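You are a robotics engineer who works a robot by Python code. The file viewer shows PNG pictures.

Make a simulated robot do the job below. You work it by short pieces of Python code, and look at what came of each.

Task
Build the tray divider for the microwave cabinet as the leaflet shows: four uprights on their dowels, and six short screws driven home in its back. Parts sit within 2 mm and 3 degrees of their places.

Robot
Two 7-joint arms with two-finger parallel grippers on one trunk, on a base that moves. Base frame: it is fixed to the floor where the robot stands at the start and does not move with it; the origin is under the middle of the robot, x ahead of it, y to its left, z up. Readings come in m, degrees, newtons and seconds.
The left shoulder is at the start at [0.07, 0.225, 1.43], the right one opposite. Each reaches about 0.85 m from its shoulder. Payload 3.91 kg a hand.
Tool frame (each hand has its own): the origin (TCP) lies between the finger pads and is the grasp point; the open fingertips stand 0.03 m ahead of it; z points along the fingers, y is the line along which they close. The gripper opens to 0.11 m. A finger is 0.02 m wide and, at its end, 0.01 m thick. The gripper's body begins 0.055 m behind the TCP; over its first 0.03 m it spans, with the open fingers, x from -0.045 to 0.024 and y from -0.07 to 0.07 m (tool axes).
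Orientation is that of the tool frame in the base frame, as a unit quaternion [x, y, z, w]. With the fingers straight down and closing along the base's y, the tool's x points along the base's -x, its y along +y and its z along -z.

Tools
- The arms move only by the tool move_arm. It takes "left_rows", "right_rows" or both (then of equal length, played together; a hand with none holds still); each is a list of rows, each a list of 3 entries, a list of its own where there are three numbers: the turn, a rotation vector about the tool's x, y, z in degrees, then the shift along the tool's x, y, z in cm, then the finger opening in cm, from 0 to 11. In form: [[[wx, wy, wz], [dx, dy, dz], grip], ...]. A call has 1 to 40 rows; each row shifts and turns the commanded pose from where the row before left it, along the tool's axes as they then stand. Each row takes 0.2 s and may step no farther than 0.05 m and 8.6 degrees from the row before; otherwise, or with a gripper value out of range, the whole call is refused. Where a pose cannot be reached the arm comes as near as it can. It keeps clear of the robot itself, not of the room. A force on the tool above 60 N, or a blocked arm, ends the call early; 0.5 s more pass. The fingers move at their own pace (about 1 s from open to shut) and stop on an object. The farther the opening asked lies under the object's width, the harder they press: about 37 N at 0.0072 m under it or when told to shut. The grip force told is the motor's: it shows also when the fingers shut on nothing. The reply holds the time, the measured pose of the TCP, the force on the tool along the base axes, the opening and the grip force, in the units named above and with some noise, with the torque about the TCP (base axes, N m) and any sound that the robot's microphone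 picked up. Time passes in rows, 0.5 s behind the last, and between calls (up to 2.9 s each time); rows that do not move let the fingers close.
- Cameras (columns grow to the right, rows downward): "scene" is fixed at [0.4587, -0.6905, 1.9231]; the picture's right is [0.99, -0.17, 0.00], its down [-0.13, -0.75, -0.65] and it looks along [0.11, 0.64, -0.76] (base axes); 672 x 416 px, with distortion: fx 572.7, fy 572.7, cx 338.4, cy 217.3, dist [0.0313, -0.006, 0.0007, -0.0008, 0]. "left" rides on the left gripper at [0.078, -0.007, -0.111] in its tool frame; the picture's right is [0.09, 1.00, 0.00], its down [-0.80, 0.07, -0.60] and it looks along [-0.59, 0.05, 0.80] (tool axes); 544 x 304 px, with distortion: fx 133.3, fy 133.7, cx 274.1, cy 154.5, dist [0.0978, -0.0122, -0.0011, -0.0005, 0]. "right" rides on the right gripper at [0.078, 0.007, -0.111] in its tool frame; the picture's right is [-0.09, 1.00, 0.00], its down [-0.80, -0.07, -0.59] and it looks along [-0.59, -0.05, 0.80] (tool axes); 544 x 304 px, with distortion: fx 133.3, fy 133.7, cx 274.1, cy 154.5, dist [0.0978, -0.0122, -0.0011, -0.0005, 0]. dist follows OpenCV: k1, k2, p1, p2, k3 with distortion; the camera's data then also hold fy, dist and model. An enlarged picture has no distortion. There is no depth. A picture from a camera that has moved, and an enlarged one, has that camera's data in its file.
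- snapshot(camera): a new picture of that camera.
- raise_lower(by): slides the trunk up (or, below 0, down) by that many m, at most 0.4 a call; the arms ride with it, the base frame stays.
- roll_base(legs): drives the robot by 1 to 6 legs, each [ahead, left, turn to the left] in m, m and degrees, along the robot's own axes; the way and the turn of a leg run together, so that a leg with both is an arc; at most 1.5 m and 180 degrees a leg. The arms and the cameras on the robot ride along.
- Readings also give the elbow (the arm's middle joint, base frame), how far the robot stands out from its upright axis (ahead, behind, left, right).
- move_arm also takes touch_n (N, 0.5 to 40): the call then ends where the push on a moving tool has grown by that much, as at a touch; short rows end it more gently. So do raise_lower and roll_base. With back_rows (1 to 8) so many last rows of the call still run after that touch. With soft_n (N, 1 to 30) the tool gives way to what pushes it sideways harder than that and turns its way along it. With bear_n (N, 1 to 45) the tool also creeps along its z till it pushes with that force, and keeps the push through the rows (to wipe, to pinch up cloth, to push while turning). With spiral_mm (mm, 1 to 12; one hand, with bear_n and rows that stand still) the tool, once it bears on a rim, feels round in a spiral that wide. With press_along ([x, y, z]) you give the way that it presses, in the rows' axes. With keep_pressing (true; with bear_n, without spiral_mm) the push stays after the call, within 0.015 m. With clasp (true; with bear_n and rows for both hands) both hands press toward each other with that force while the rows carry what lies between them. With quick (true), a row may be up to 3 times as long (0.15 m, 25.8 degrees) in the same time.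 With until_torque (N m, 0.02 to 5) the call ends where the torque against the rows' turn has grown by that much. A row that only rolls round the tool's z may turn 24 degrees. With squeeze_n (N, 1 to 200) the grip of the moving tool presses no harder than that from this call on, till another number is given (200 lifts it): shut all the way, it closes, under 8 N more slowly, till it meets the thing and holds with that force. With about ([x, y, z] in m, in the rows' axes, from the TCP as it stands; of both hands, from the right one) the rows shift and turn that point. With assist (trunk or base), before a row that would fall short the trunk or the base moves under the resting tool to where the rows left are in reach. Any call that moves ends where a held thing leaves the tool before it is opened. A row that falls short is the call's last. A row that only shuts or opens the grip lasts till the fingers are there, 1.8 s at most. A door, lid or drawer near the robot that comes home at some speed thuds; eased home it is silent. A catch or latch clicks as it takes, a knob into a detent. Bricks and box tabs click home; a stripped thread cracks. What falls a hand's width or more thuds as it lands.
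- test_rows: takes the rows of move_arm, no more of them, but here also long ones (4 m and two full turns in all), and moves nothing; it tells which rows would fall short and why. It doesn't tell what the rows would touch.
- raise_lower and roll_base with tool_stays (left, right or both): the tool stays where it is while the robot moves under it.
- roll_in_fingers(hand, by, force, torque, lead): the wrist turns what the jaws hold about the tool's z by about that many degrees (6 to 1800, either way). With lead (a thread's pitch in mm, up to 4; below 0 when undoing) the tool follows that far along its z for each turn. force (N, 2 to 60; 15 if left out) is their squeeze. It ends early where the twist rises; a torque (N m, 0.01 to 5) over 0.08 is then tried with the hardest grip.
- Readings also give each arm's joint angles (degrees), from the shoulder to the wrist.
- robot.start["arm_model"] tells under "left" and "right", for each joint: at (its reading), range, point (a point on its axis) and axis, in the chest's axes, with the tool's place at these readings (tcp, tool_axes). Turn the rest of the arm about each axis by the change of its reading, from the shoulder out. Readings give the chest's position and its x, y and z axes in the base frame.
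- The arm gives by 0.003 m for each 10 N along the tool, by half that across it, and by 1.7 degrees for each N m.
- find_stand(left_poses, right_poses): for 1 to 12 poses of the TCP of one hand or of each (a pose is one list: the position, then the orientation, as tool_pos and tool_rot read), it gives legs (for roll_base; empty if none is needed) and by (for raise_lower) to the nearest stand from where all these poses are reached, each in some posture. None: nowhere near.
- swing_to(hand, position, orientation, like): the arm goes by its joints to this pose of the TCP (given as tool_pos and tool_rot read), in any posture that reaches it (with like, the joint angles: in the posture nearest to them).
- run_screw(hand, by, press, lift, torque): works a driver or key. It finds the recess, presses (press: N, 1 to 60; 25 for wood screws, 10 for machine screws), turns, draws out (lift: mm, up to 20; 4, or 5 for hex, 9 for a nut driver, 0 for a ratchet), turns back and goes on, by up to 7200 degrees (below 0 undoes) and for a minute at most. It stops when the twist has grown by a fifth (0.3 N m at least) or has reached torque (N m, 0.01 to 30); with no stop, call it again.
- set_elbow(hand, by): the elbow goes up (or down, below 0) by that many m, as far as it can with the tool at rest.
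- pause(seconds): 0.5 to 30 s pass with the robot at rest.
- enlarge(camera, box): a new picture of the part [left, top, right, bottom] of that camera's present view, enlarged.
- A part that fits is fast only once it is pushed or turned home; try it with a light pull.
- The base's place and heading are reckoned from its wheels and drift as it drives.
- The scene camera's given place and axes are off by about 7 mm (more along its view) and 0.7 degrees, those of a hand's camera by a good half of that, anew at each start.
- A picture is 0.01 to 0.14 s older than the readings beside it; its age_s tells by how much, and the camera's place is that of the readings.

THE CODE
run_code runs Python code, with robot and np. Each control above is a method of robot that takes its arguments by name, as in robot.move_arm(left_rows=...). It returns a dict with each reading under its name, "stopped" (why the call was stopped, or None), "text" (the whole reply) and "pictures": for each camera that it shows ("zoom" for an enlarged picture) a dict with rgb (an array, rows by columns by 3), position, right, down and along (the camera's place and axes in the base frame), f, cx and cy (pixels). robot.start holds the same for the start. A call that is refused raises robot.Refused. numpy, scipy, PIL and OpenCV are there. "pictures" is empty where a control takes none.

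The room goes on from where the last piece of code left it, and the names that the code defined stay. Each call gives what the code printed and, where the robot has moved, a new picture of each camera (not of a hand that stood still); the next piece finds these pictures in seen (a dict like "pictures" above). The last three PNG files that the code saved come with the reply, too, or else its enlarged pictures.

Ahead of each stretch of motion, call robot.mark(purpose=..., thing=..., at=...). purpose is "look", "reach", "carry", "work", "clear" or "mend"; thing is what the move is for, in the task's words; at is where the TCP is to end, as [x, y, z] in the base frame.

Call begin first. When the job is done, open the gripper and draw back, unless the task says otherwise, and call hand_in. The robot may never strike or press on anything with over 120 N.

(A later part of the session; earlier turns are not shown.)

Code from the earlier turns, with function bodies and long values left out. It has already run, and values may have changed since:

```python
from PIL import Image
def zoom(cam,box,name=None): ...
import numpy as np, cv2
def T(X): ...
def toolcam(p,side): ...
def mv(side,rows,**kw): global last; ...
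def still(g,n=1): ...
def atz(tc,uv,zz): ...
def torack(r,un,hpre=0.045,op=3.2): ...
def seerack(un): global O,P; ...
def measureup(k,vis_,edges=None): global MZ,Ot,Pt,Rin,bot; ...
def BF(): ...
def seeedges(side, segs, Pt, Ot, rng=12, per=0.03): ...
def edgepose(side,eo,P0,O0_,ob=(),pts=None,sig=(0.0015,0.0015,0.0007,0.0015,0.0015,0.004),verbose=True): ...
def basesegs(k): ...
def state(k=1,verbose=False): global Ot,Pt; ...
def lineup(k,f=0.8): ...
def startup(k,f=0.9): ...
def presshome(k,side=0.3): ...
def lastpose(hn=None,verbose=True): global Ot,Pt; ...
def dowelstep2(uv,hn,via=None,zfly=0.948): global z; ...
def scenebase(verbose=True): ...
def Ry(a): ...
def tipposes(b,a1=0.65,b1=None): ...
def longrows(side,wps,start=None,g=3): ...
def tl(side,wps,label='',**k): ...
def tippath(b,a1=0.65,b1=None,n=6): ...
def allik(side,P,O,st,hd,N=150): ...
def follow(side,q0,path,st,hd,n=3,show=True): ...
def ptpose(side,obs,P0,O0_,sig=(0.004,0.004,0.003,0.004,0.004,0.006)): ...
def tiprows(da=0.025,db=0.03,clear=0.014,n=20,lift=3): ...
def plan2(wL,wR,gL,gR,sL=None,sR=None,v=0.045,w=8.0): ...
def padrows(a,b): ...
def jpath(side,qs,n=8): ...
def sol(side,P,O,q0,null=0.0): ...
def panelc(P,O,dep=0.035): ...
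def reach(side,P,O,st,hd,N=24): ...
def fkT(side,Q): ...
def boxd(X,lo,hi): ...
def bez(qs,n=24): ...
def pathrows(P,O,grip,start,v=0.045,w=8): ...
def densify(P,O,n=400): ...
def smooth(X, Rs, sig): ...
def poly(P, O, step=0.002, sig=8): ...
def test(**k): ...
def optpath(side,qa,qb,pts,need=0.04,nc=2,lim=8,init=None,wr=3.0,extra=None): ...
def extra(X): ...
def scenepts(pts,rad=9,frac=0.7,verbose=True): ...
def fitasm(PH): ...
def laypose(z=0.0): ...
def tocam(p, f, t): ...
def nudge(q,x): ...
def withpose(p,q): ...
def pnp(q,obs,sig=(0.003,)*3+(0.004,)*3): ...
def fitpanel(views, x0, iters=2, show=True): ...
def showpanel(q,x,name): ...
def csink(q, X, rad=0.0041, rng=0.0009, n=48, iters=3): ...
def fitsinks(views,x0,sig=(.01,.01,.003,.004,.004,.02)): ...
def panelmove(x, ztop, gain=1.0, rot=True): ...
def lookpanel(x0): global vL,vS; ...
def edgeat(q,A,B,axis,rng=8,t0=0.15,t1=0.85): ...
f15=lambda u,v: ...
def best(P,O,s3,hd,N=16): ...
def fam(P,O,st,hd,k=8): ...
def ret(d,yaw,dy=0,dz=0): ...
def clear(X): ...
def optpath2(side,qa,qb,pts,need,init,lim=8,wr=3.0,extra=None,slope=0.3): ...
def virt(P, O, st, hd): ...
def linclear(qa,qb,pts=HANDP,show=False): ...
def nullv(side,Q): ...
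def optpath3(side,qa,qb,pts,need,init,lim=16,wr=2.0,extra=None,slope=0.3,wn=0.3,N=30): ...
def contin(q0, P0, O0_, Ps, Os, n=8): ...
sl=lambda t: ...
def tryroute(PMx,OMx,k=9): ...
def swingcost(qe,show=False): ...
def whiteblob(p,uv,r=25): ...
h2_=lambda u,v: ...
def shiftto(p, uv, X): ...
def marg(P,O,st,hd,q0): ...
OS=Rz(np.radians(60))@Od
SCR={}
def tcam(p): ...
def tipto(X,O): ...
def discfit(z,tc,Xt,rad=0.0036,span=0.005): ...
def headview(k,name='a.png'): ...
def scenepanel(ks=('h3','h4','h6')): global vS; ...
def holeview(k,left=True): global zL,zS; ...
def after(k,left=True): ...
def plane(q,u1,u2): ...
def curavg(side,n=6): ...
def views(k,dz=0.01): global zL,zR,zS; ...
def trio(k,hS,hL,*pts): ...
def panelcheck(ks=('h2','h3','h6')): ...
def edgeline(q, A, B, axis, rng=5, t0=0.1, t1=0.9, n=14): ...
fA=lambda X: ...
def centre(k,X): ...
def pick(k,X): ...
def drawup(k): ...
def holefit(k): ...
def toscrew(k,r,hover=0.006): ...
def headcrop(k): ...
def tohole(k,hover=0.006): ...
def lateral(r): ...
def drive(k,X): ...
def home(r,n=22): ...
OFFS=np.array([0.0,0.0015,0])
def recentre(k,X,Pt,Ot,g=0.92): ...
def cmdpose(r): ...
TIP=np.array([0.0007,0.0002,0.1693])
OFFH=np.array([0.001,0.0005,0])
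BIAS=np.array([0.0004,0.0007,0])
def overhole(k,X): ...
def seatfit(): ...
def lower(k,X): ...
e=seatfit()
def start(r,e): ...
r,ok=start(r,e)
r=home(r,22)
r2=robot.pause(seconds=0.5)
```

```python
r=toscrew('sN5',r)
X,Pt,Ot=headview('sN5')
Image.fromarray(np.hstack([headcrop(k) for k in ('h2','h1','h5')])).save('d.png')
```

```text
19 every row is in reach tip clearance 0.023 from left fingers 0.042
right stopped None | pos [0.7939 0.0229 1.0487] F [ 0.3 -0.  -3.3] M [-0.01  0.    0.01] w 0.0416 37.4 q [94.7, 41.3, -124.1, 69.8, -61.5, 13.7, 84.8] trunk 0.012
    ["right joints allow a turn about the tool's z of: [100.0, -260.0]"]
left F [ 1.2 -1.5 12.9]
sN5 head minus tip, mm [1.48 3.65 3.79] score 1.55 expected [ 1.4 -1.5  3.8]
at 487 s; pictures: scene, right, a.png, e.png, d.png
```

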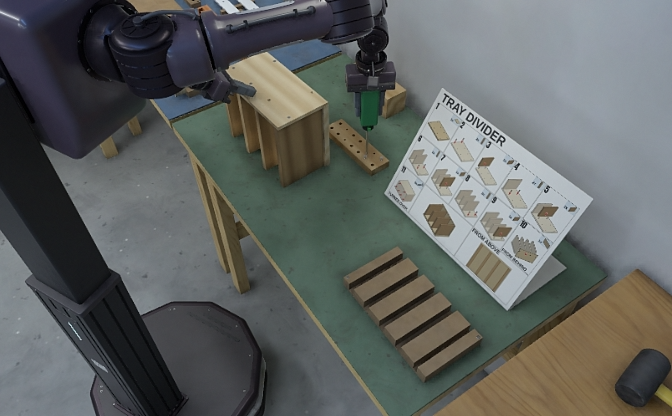

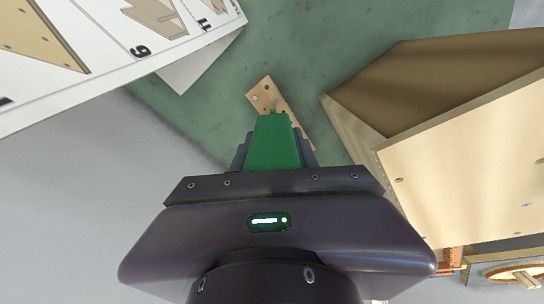

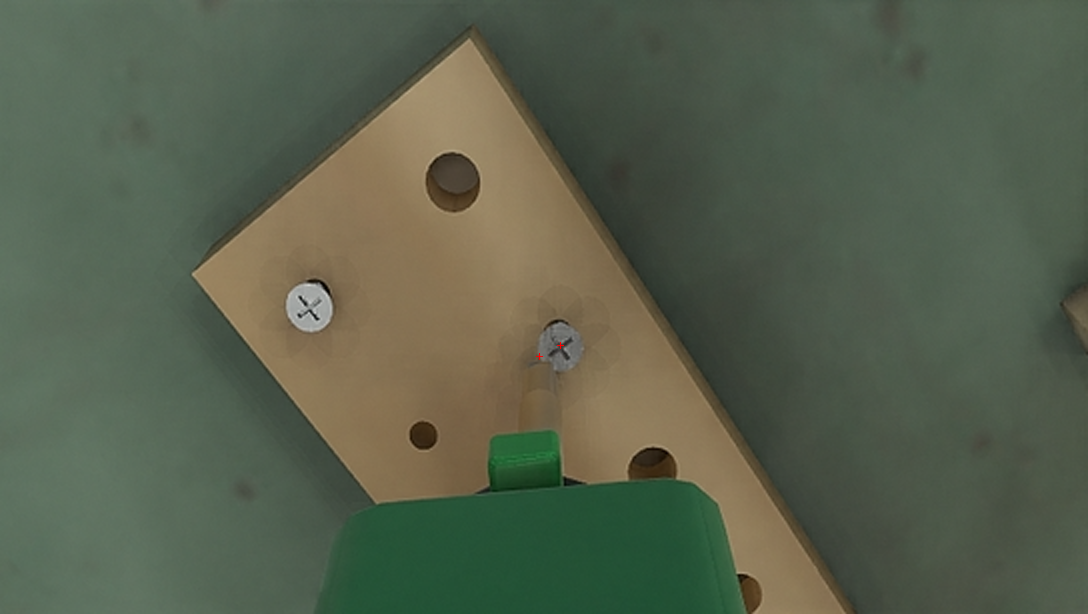

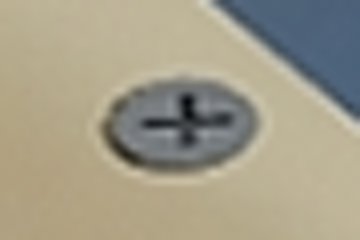

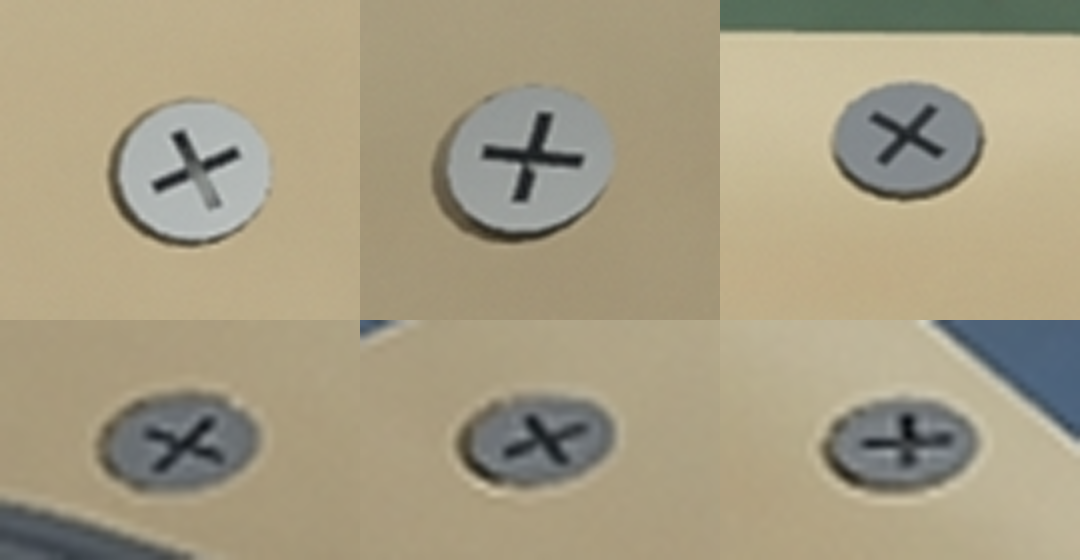

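```python
X,Pt,Ot=recentre('sN5',X,Pt,Ot)
```

```text
right stopped None | pos [0.7905 0.0235 1.0515] F [ 0.5  0.1 -3. ] M [-0.   -0.01 -0.01] w 0.0416 36.8 q [95.0, 41.9, -123.9, 70.9, -61.8, 13.2, 85.2] trunk 0.012
    ["right joints allow a turn about the tool's z of: [100.0, -270.0]"]
sN5 head minus tip, mm [0.63 0.34 4.63] score 1.56 expected [-0.6 -3.   4.6]
at 488 s; pictures: scene, right, a.png
```

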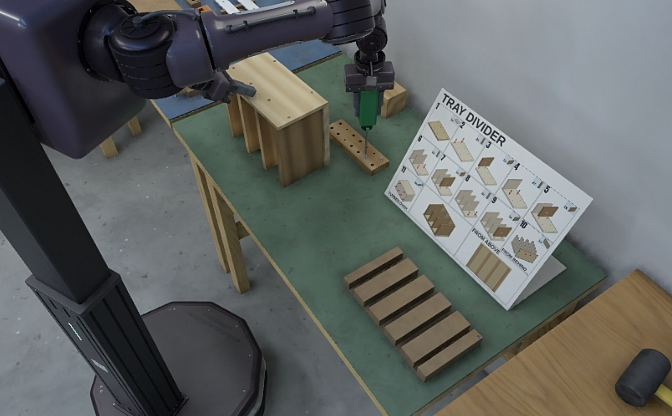

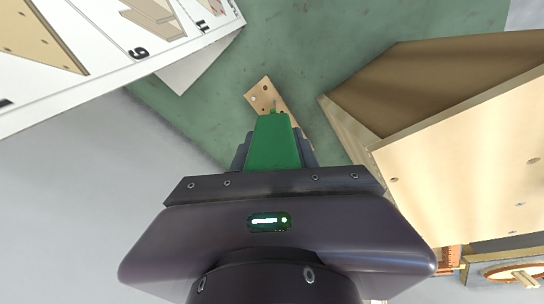

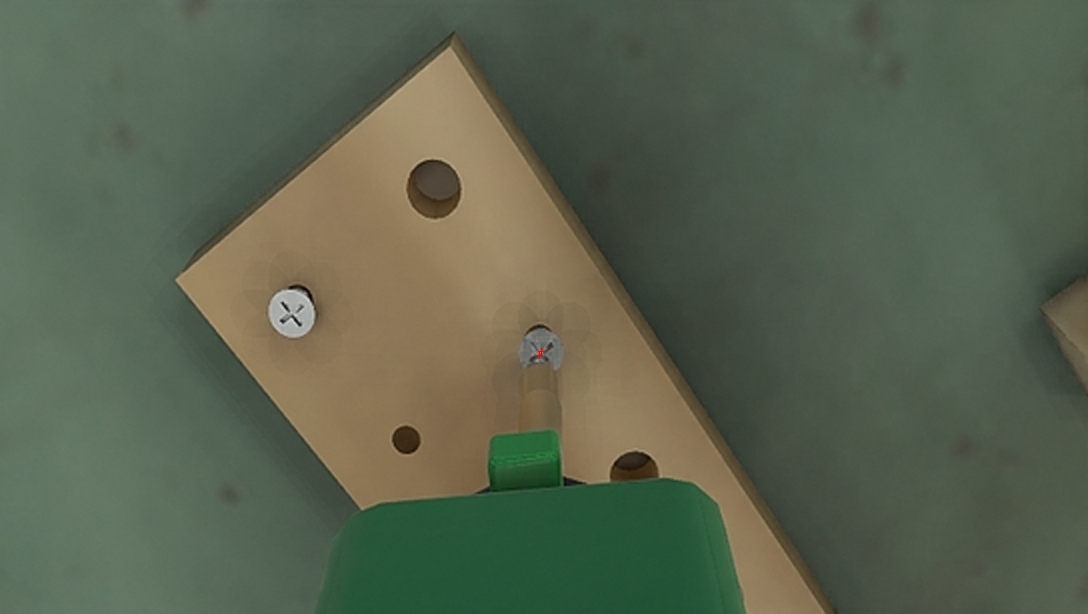

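```python
r=pick('sN5',X)
```

```text
right stopped None | pos [0.7902 0.0237 1.0422] F [ 0.3 -0.1  2.1] M [-0.02 -0.01 -0.03] w 0.0416 37.2 q [93.8, 41.5, -123.8, 70.2, -60.9, 13.0, 85.1] trunk 0.012
    ["right joints allow a turn about the tool's z of: [100.0, -270.0]"]
[ 0.2 -0.   0.9]
at 490 s; pictures: scene, right, c.png
```

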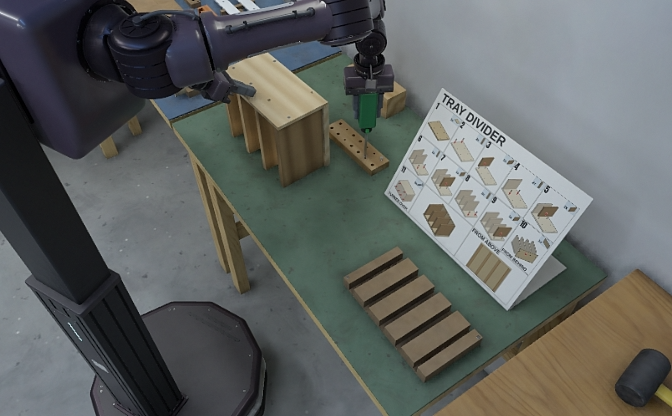

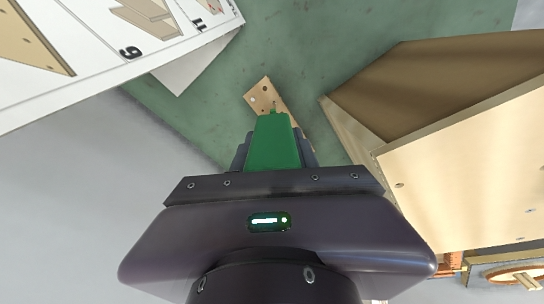

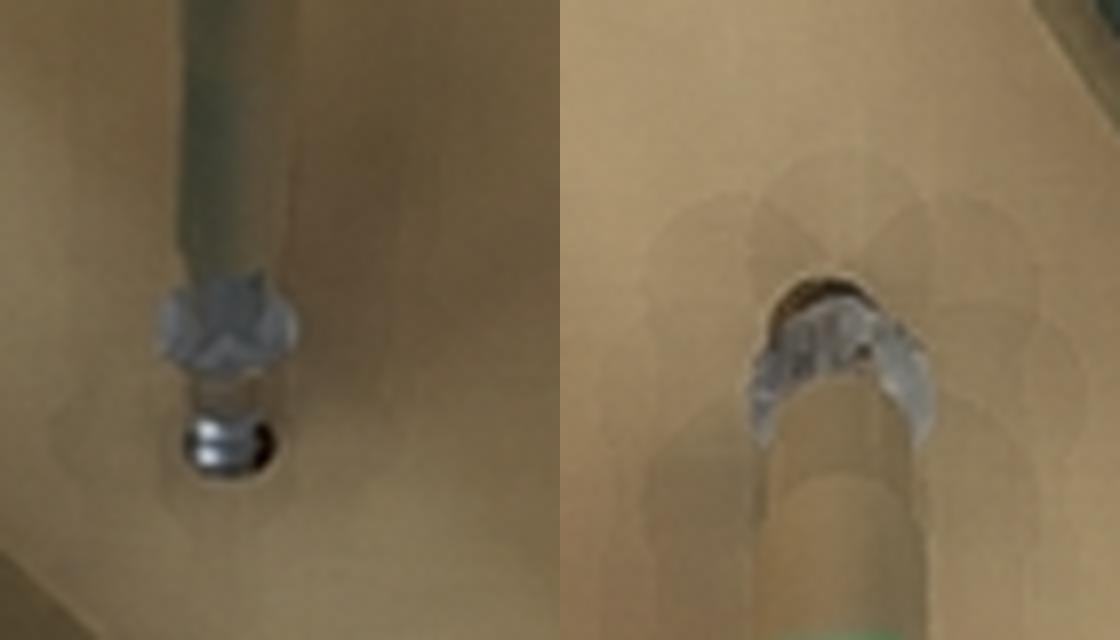

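```python
r=drawup('sN5')
```

```text
right stopped None | pos [0.7907 0.0239 1.0681] F [-0.5  0.1 -2.8] M [ 0.01 -0.03  0.  ] w 0.0416 37.0 q [96.9, 43.0, -122.8, 72.6, -64.2, 13.0, 85.0] trunk 0.012
    ["right joints allow a turn about the tool's z of: [90.0, -270.0]"]
at 494 s; pictures: scene, right, c.png
```

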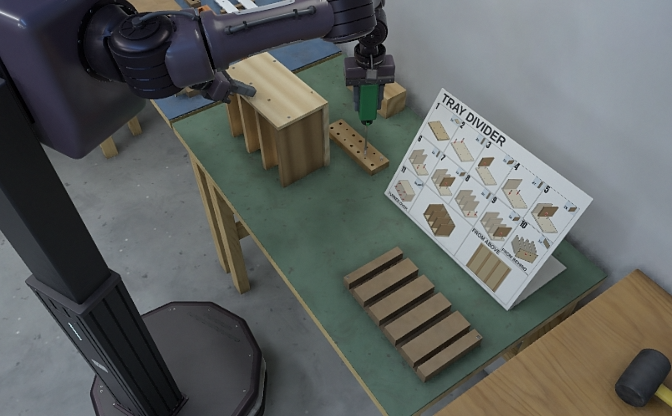

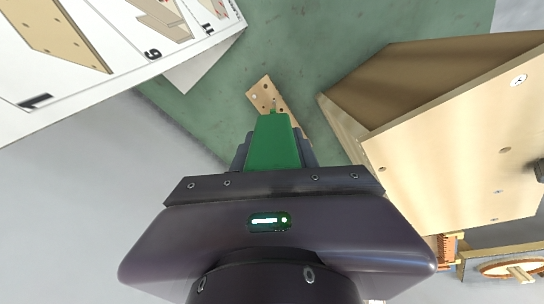

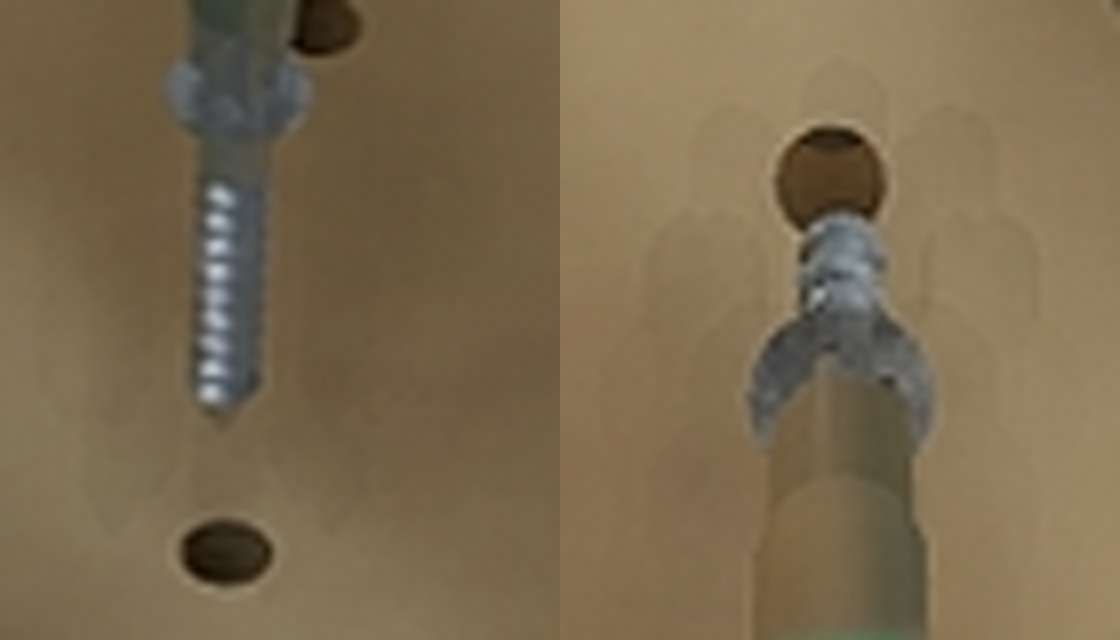

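```python
r=tohole('h3');X=holefit('h3');views('h3',0.008)
```

```text
16 every row is in reach tip clearance 0.025 from left fingers 0.044
right stopped None | pos [0.6064 0.1682 1.2504] F [-0.6 -1.3 -3.5] M [-0.03  0.01 -0.05] w 0.0416 36.9 q [127.4, 31.8, -120.2, 110.7, -70.6, 26.0, 129.0] trunk 0.012
    ["right joints allow a turn about the tool's z of: [40.0, -310.0]"]
left F [-0.1  0.6 12.9]
h3 hole minus axis, mm [1.62 1.31 6.48] score 45.9 expected [-0.7  0.   6.5]
at 497 s; pictures: scene, right, c.png, d.png
```

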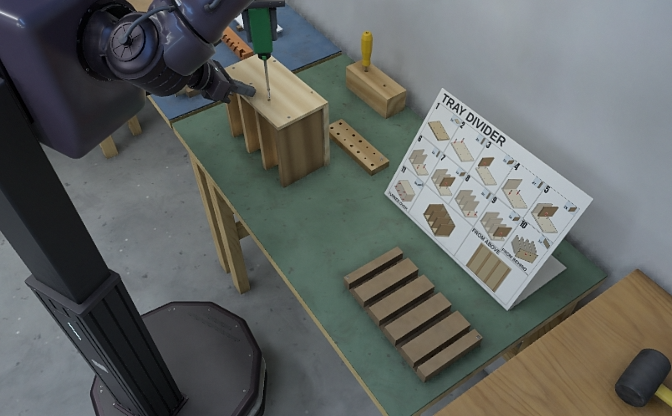

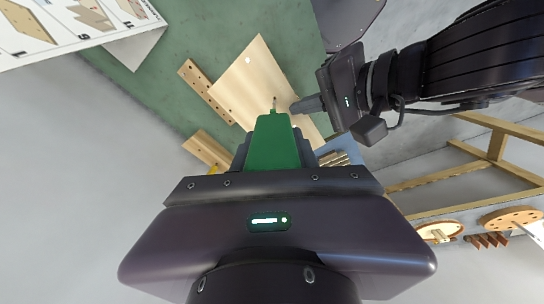

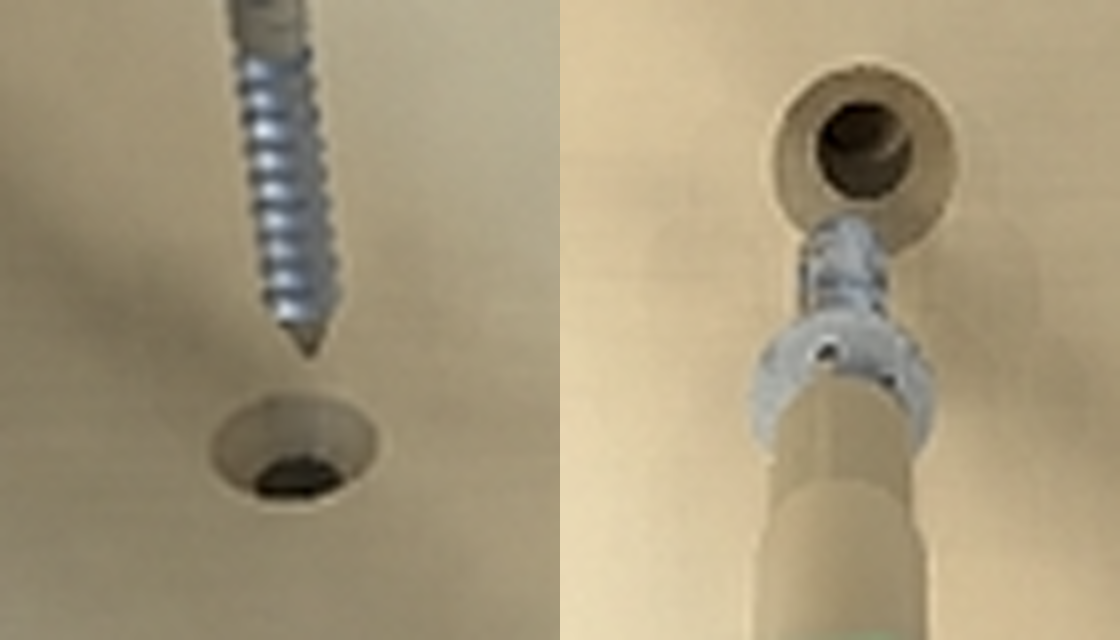

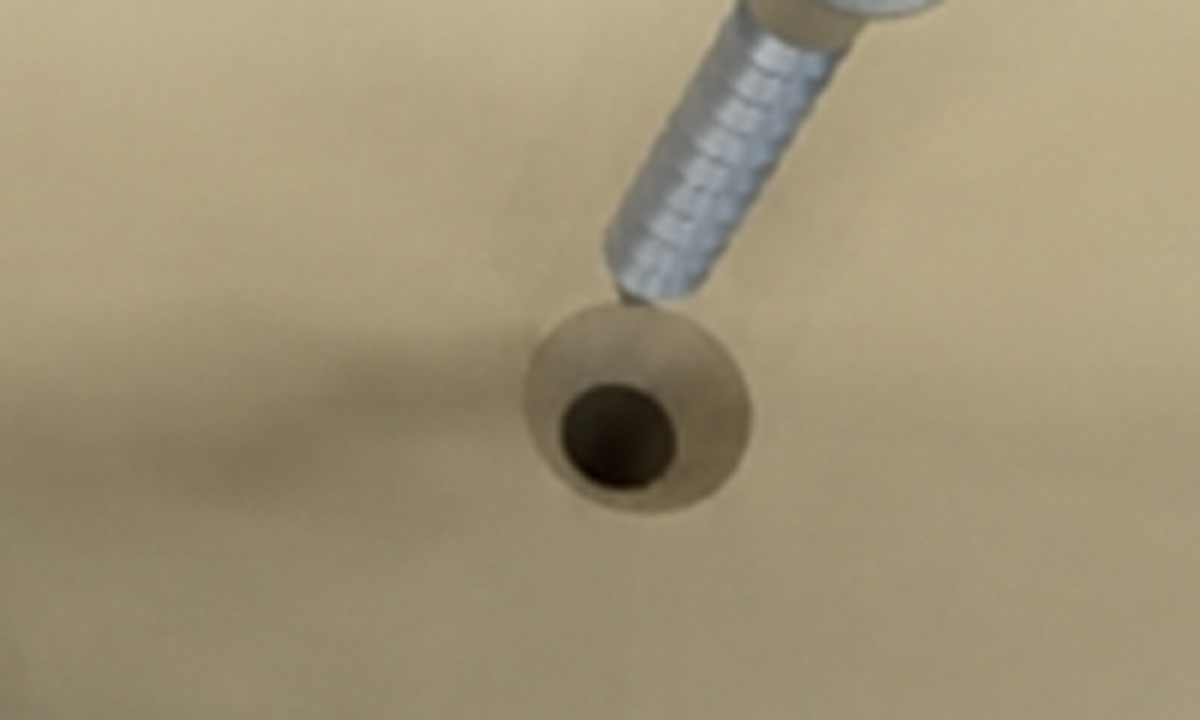

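```python
print(BIAS)
X=overhole('h3',X);r=lower('h3',X);e=seatfit();views('h3',0.008)
```

```text
[0.0004 0.0007 0.    ]
right stopped None | pos [0.6058 0.1689 1.2509] F [ 0.6 -0.1 -2.8] M [ 0.02  0.   -0.01] w 0.0416 37.4 q [127.4, 31.9, -120.1, 111.1, -70.7, 25.9, 129.2] trunk 0.012
    ["right joints allow a turn about the tool's z of: [40.0, -310.0]"]
h3 hole minus axis, mm [0.44 0.31 6.3 ] score 48.4 expected [-1.2 -1.6  6.3]
right stopped None | pos [0.6039 0.168  1.2351] F [-0.7 -1.  -0.8] M [-0.02  0.07 -0.01] w 0.0416 36.5 q [125.4, 31.9, -120.7, 111.2, -69.6, 23.8, 129.5] trunk 0.012
    ["right joints allow a turn about the tool's z of: [40.0, -310.0]"]
point in at 1.2351
head [  1.    0.4 165.8] 1.06 hole minus head [ 0.2 -0.1 13.3] 68.7
at 500 s; pictures: scene, right, c.png, d.png
```

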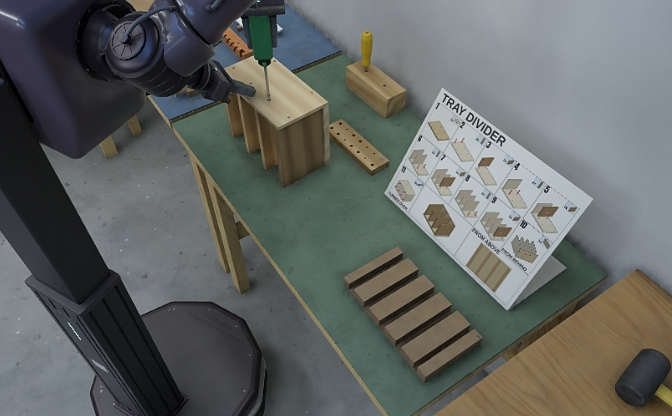

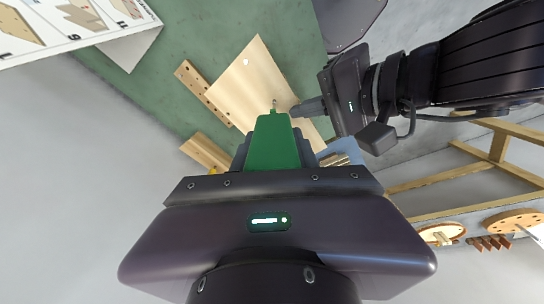

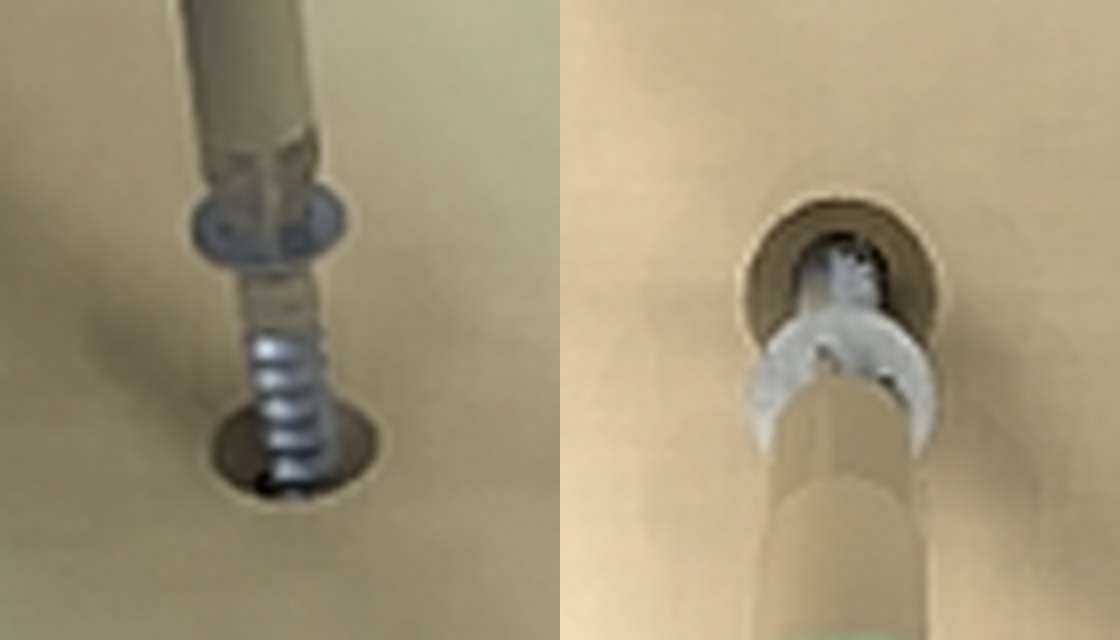

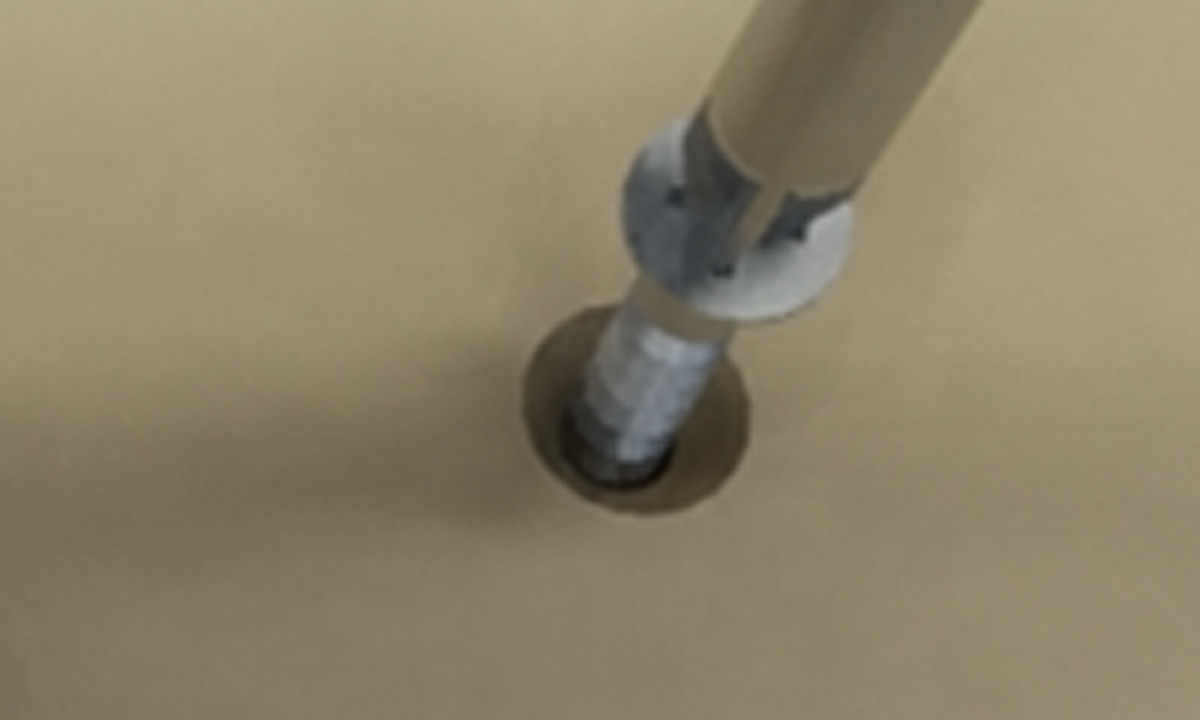

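```python
r,ok=start(r,e);print(ok);views('h3',0.008)
```

```text
right stopped None | pos [0.6052 0.1688 1.2328] F [-1.7 -1.2 10.8] M [-0.2   0.17  0.18] w 0.0416 36.8 q [124.9, 31.4, -120.9, 110.3, -69.6, 23.9, 128.6] trunk 0.012
    ["right joints allow a turn about the tool's z of: [40.0, -310.0]"]
start: sank 0.0023 mean F [-0.9 -1.2  9.5]
True
at 503 s; pictures: scene, right, c.png, d.png
```

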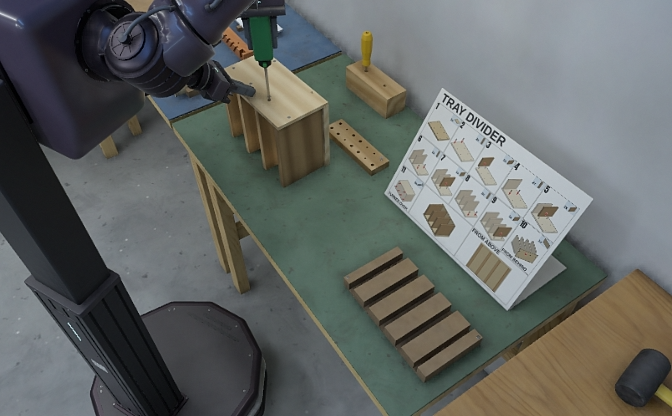

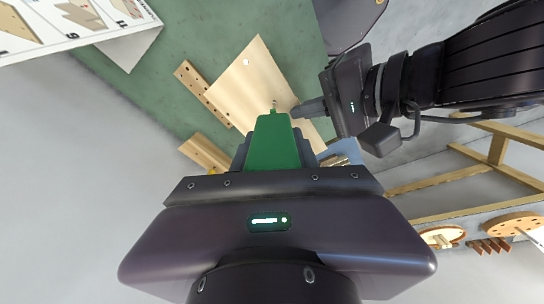

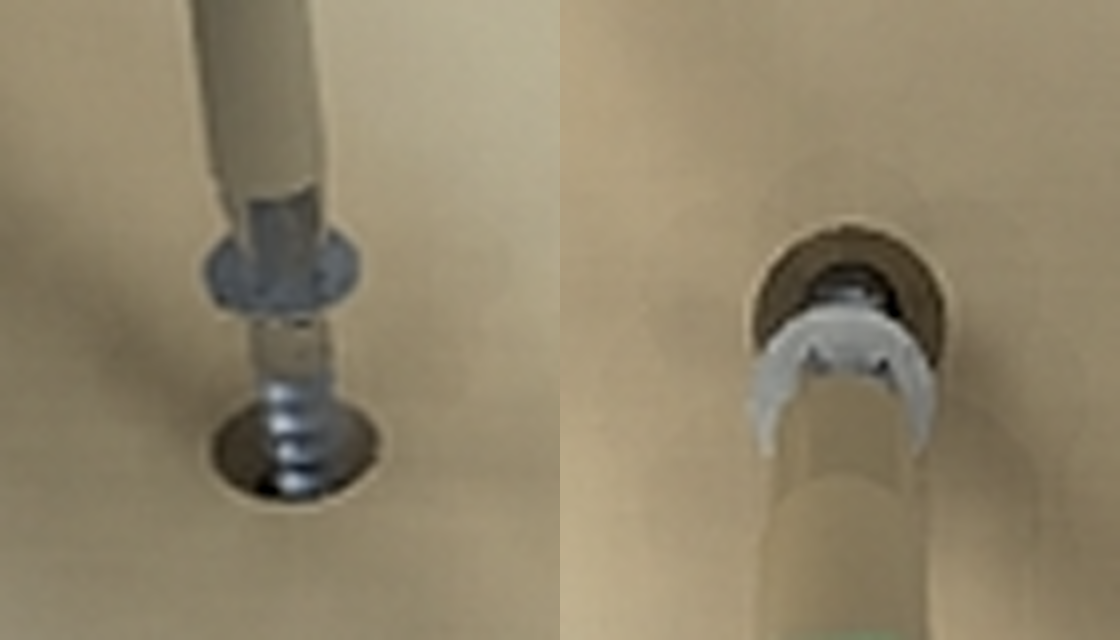

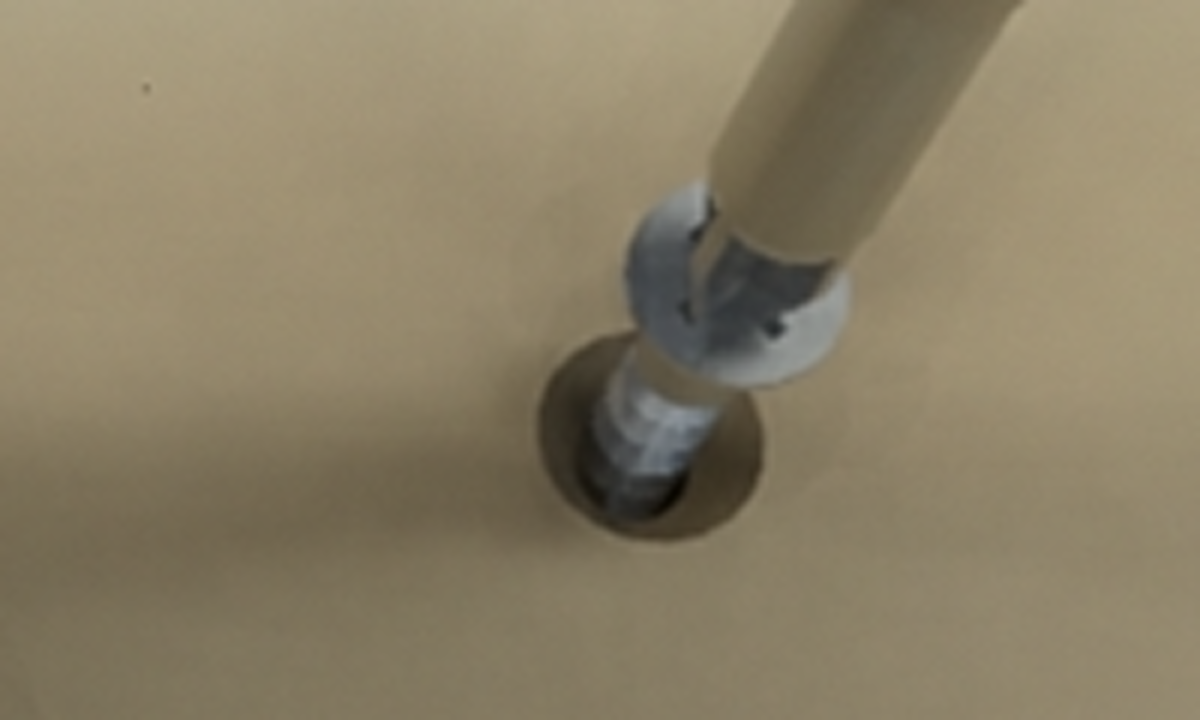

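```python
r=home(r,22); views('h3',0.003)
```

```text
side shift [0.16  0.039 0.001]
right stopped None | pos [0.6051 0.1682 1.2216] F [-1.5 -1.  23.6] M [-0.34  0.25  0.64] w 0.0416 37.2 q [123.4, 31.2, -121.3, 110.1, -68.9, 22.4, 127.8] trunk 0.012
    ["right joints allow a turn about the tool's z of: [40.0, -310.0]"]
end z 1.2216 sank 0.0112 twist 0.64
at 511 s; pictures: scene, right, c.png, d.png
```

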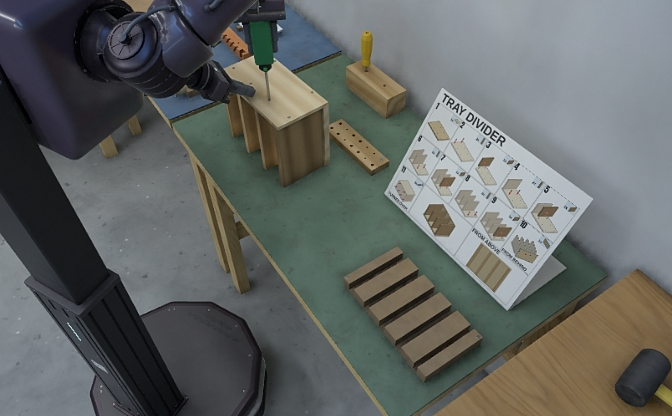

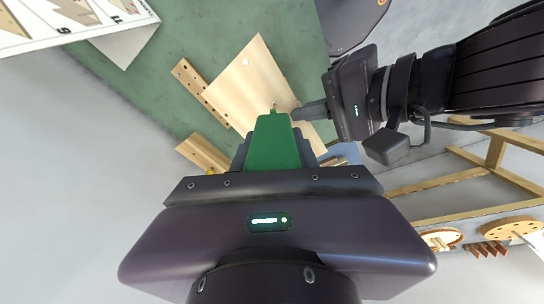

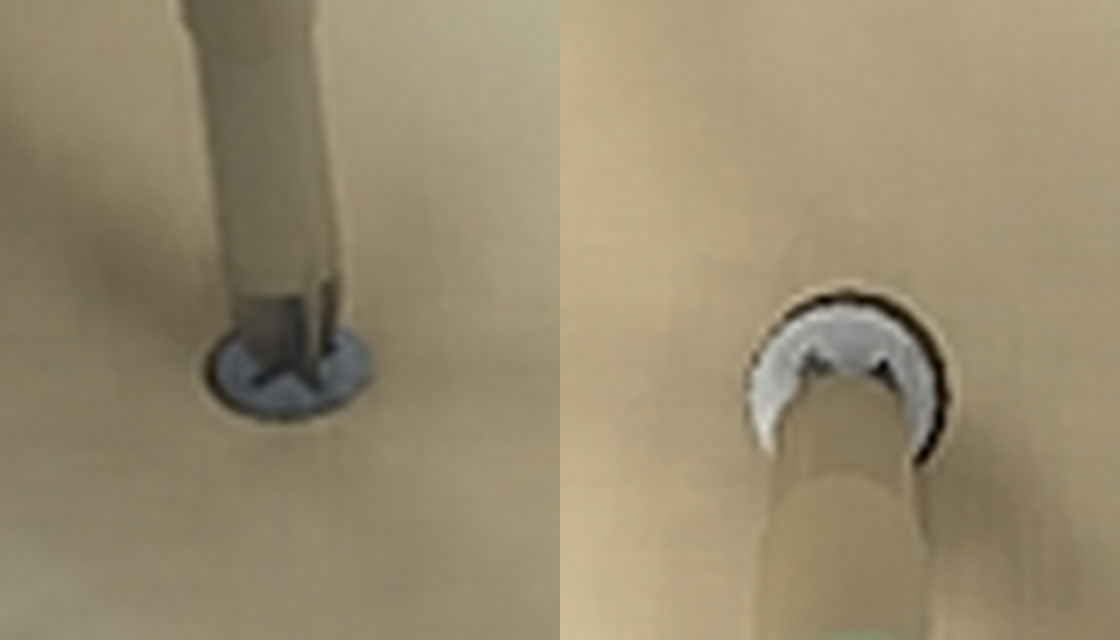

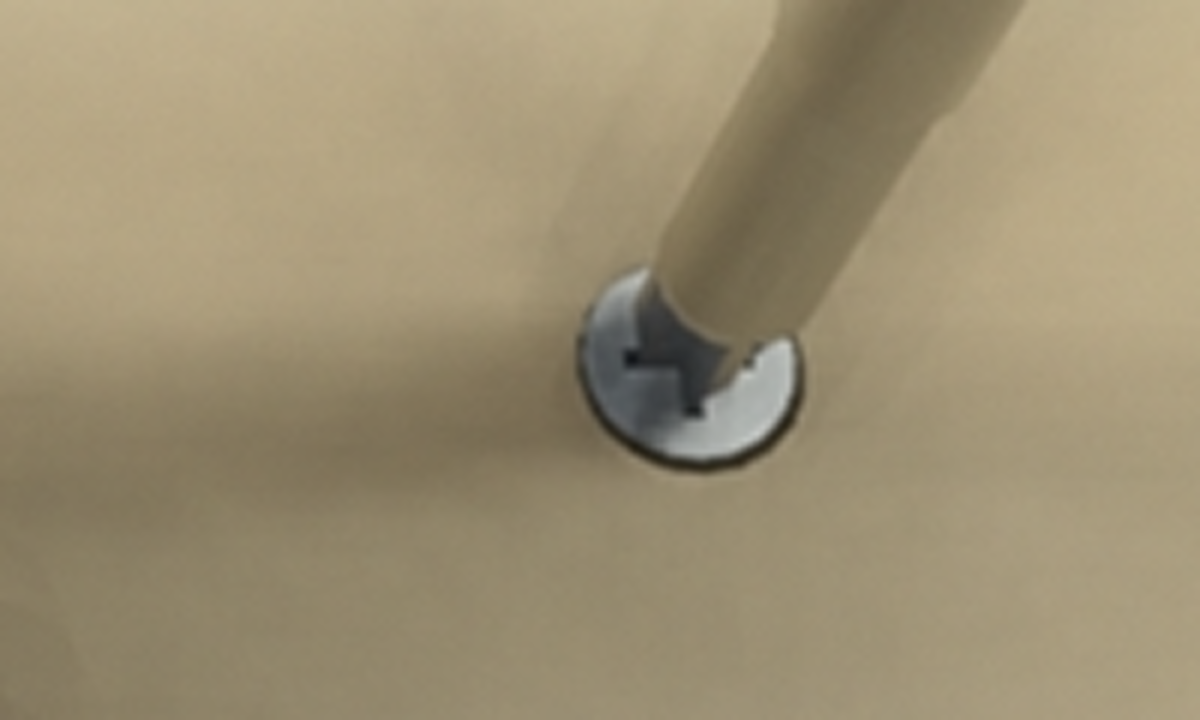

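```python
print(OFFS,OFFH)
z=zoom('right',[229,72,319.67,122.67]);tc=toolcam(z,'right')
zz=TIP[2]+0.0046
X5=atz(tc,(540/2,350/2),zz);X6=atz(tc,(291/2,312.5/2),zz);print(X5,X6)
tip5=np.array([0.7904,0.0237,1.0435])+OS@TIP
s6=tip5+OS@(X6-X5);print(s6,SCR['sF6']+OFFS)
```

```text
[0.     0.0015 0.    ] [0.001  0.0005 0.    ]
[0.00143864 0.0004669  0.1739    ] [ 0.01141151 -0.04101295  0.1739    ]
[ 0.82081297 -0.0061829   0.8742    ] [ 0.82218894 -0.00582641  0.876     ]
at 511 s; pictures: 1895_zoom.png
```

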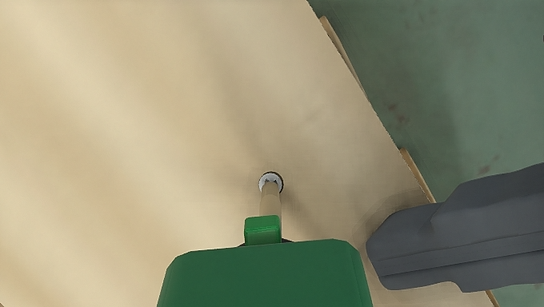

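```python
SCR['sF6']=np.r_[s6[:2]-OFFS[:2],0.876]
r=toscrew('sF6',r)
X,Pt,Ot=headview('sF6')
```

```text
18 every row is in reach tip clearance 0.022 from left fingers 0.044
right stopped None | pos [ 0.8223 -0.0058  1.0502] F [-0.2 -0.6 -3.3] M [ 0.   -0.02 -0.02] w 0.0416 36.7 q [93.0, 40.9, -123.4, 61.2, -63.0, 16.4, 77.5] trunk 0.012
    ["right joints allow a turn about the tool's z of: [110.0, -260.0]"]
left F [-0.7 -0.7 12.5]
sF6 head minus tip, mm [0.04 1.59 5.43] score 1.43 expected [ 0.2 -1.7  5.4]
at 516 s; pictures: scene, right, a.png
```

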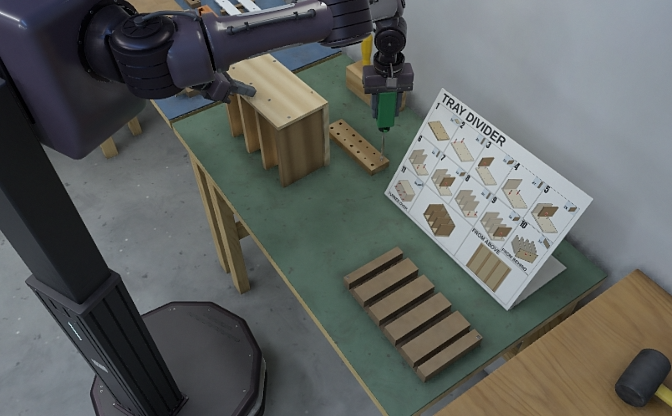

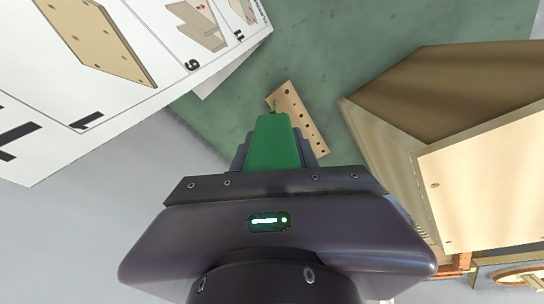

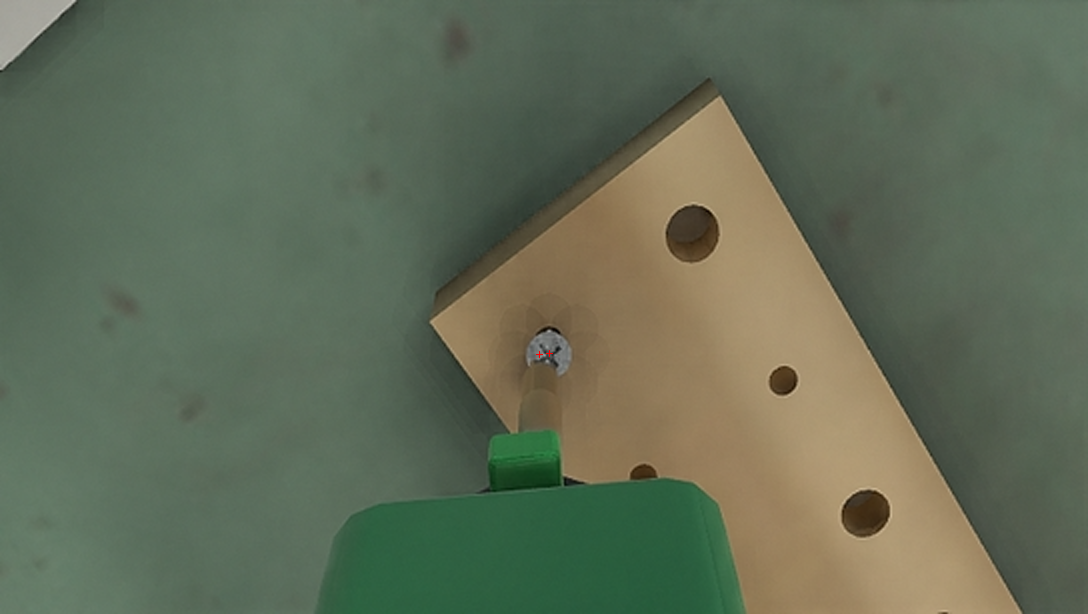

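```python
X=centre('sF6',X);r=pick('sF6',X)
```

```text
right stopped None | pos [ 0.8194 -0.0043  1.0499] F [ 0.  -0.9 -3.1] M [ 0.01 -0.    0.  ] w 0.0416 37.1 q [93.1, 41.2, -123.2, 61.8, -63.0, 16.1, 77.7] trunk 0.012
    ["right joints allow a turn about the tool's z of: [110.0, -260.0]"]
sF6 head minus tip, mm [-0.36 -0.32  5.27] score 1.46 expected [-0.7 -2.1  5.3]
right stopped None | pos [ 0.8204 -0.0058  1.0431] F [-0.9  0.4  4.4] M [-0.08  0.03 -0.01] w 0.0416 37.0 q [91.8, 40.4, -123.1, 60.4, -62.1, 16.3, 77.4] trunk 0.012
    ["right joints allow a turn about the tool's z of: [110.0, -260.0]"]
[ 0.1 -0.   1.8]
at 518 s; pictures: scene, right, a.png, c.png
```

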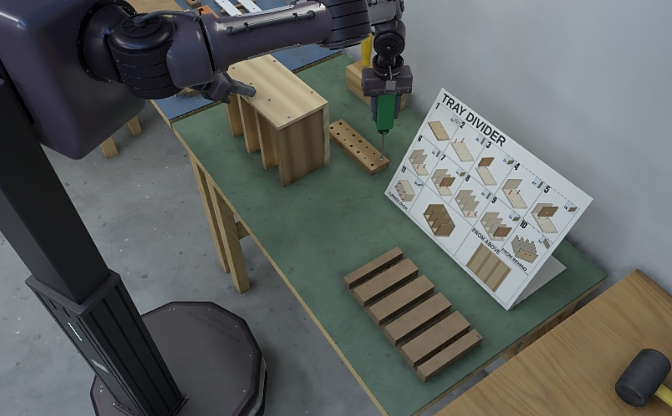

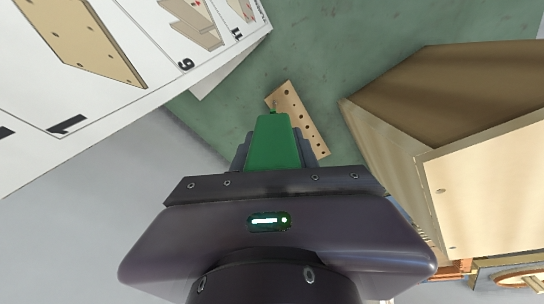

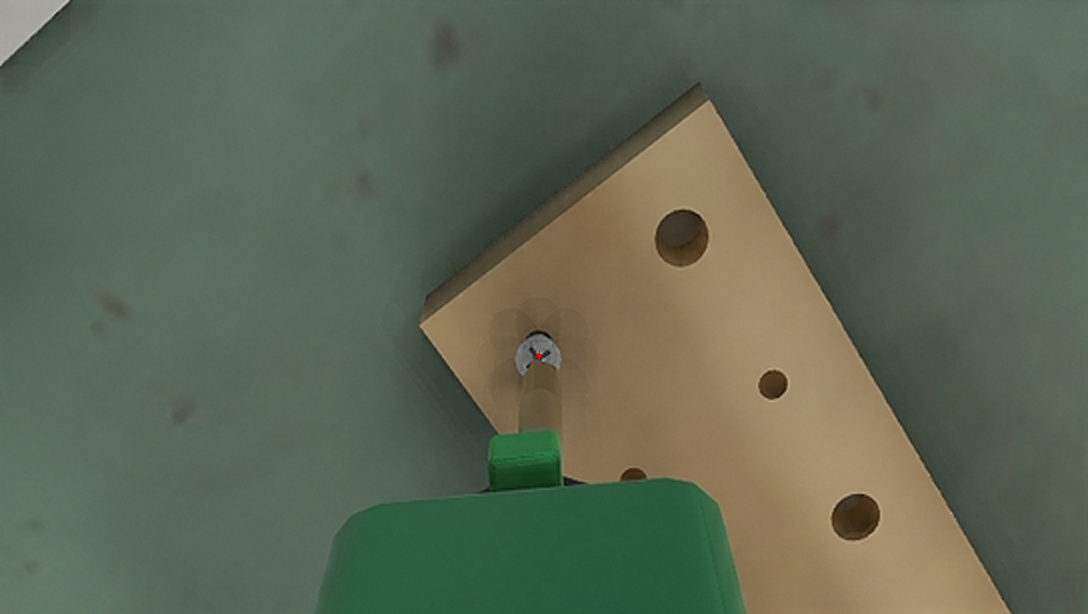

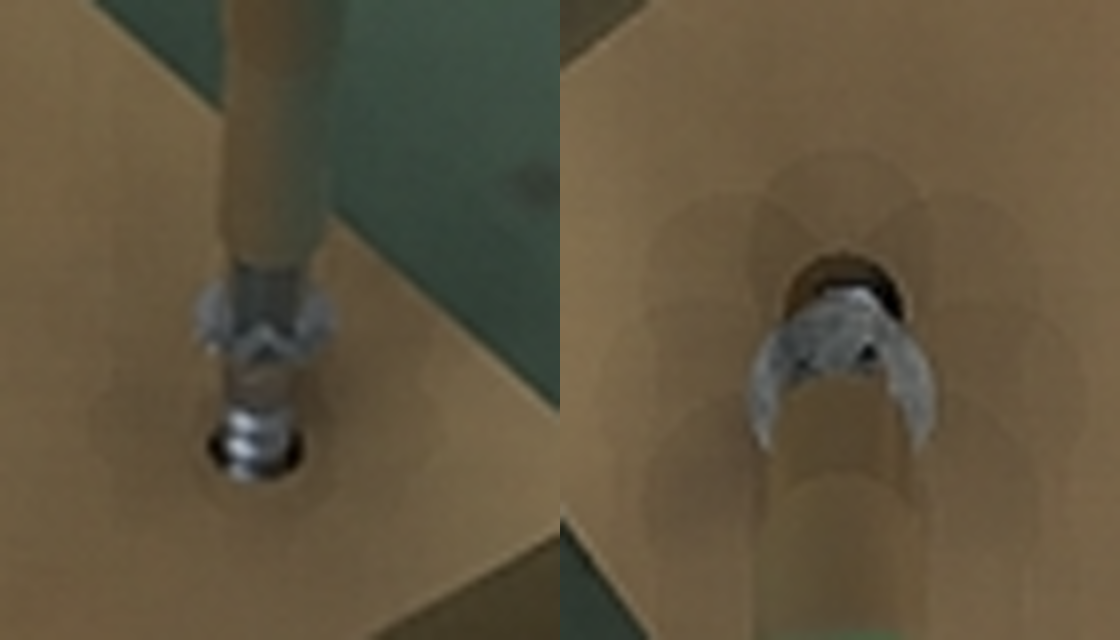

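```python
r=drawup('sF6')
```

```text
right stopped None | pos [ 0.8206 -0.0061  1.0677] F [-0.   0.9 -4.1] M [0.01 0.   0.01] w 0.0416 36.4 q [95.0, 42.3, -122.3, 63.3, -65.3, 15.8, 77.3] trunk 0.012
    ["right joints allow a turn about the tool's z of: [100.0, -260.0]"]
at 522 s; pictures: scene, right, c.png
```

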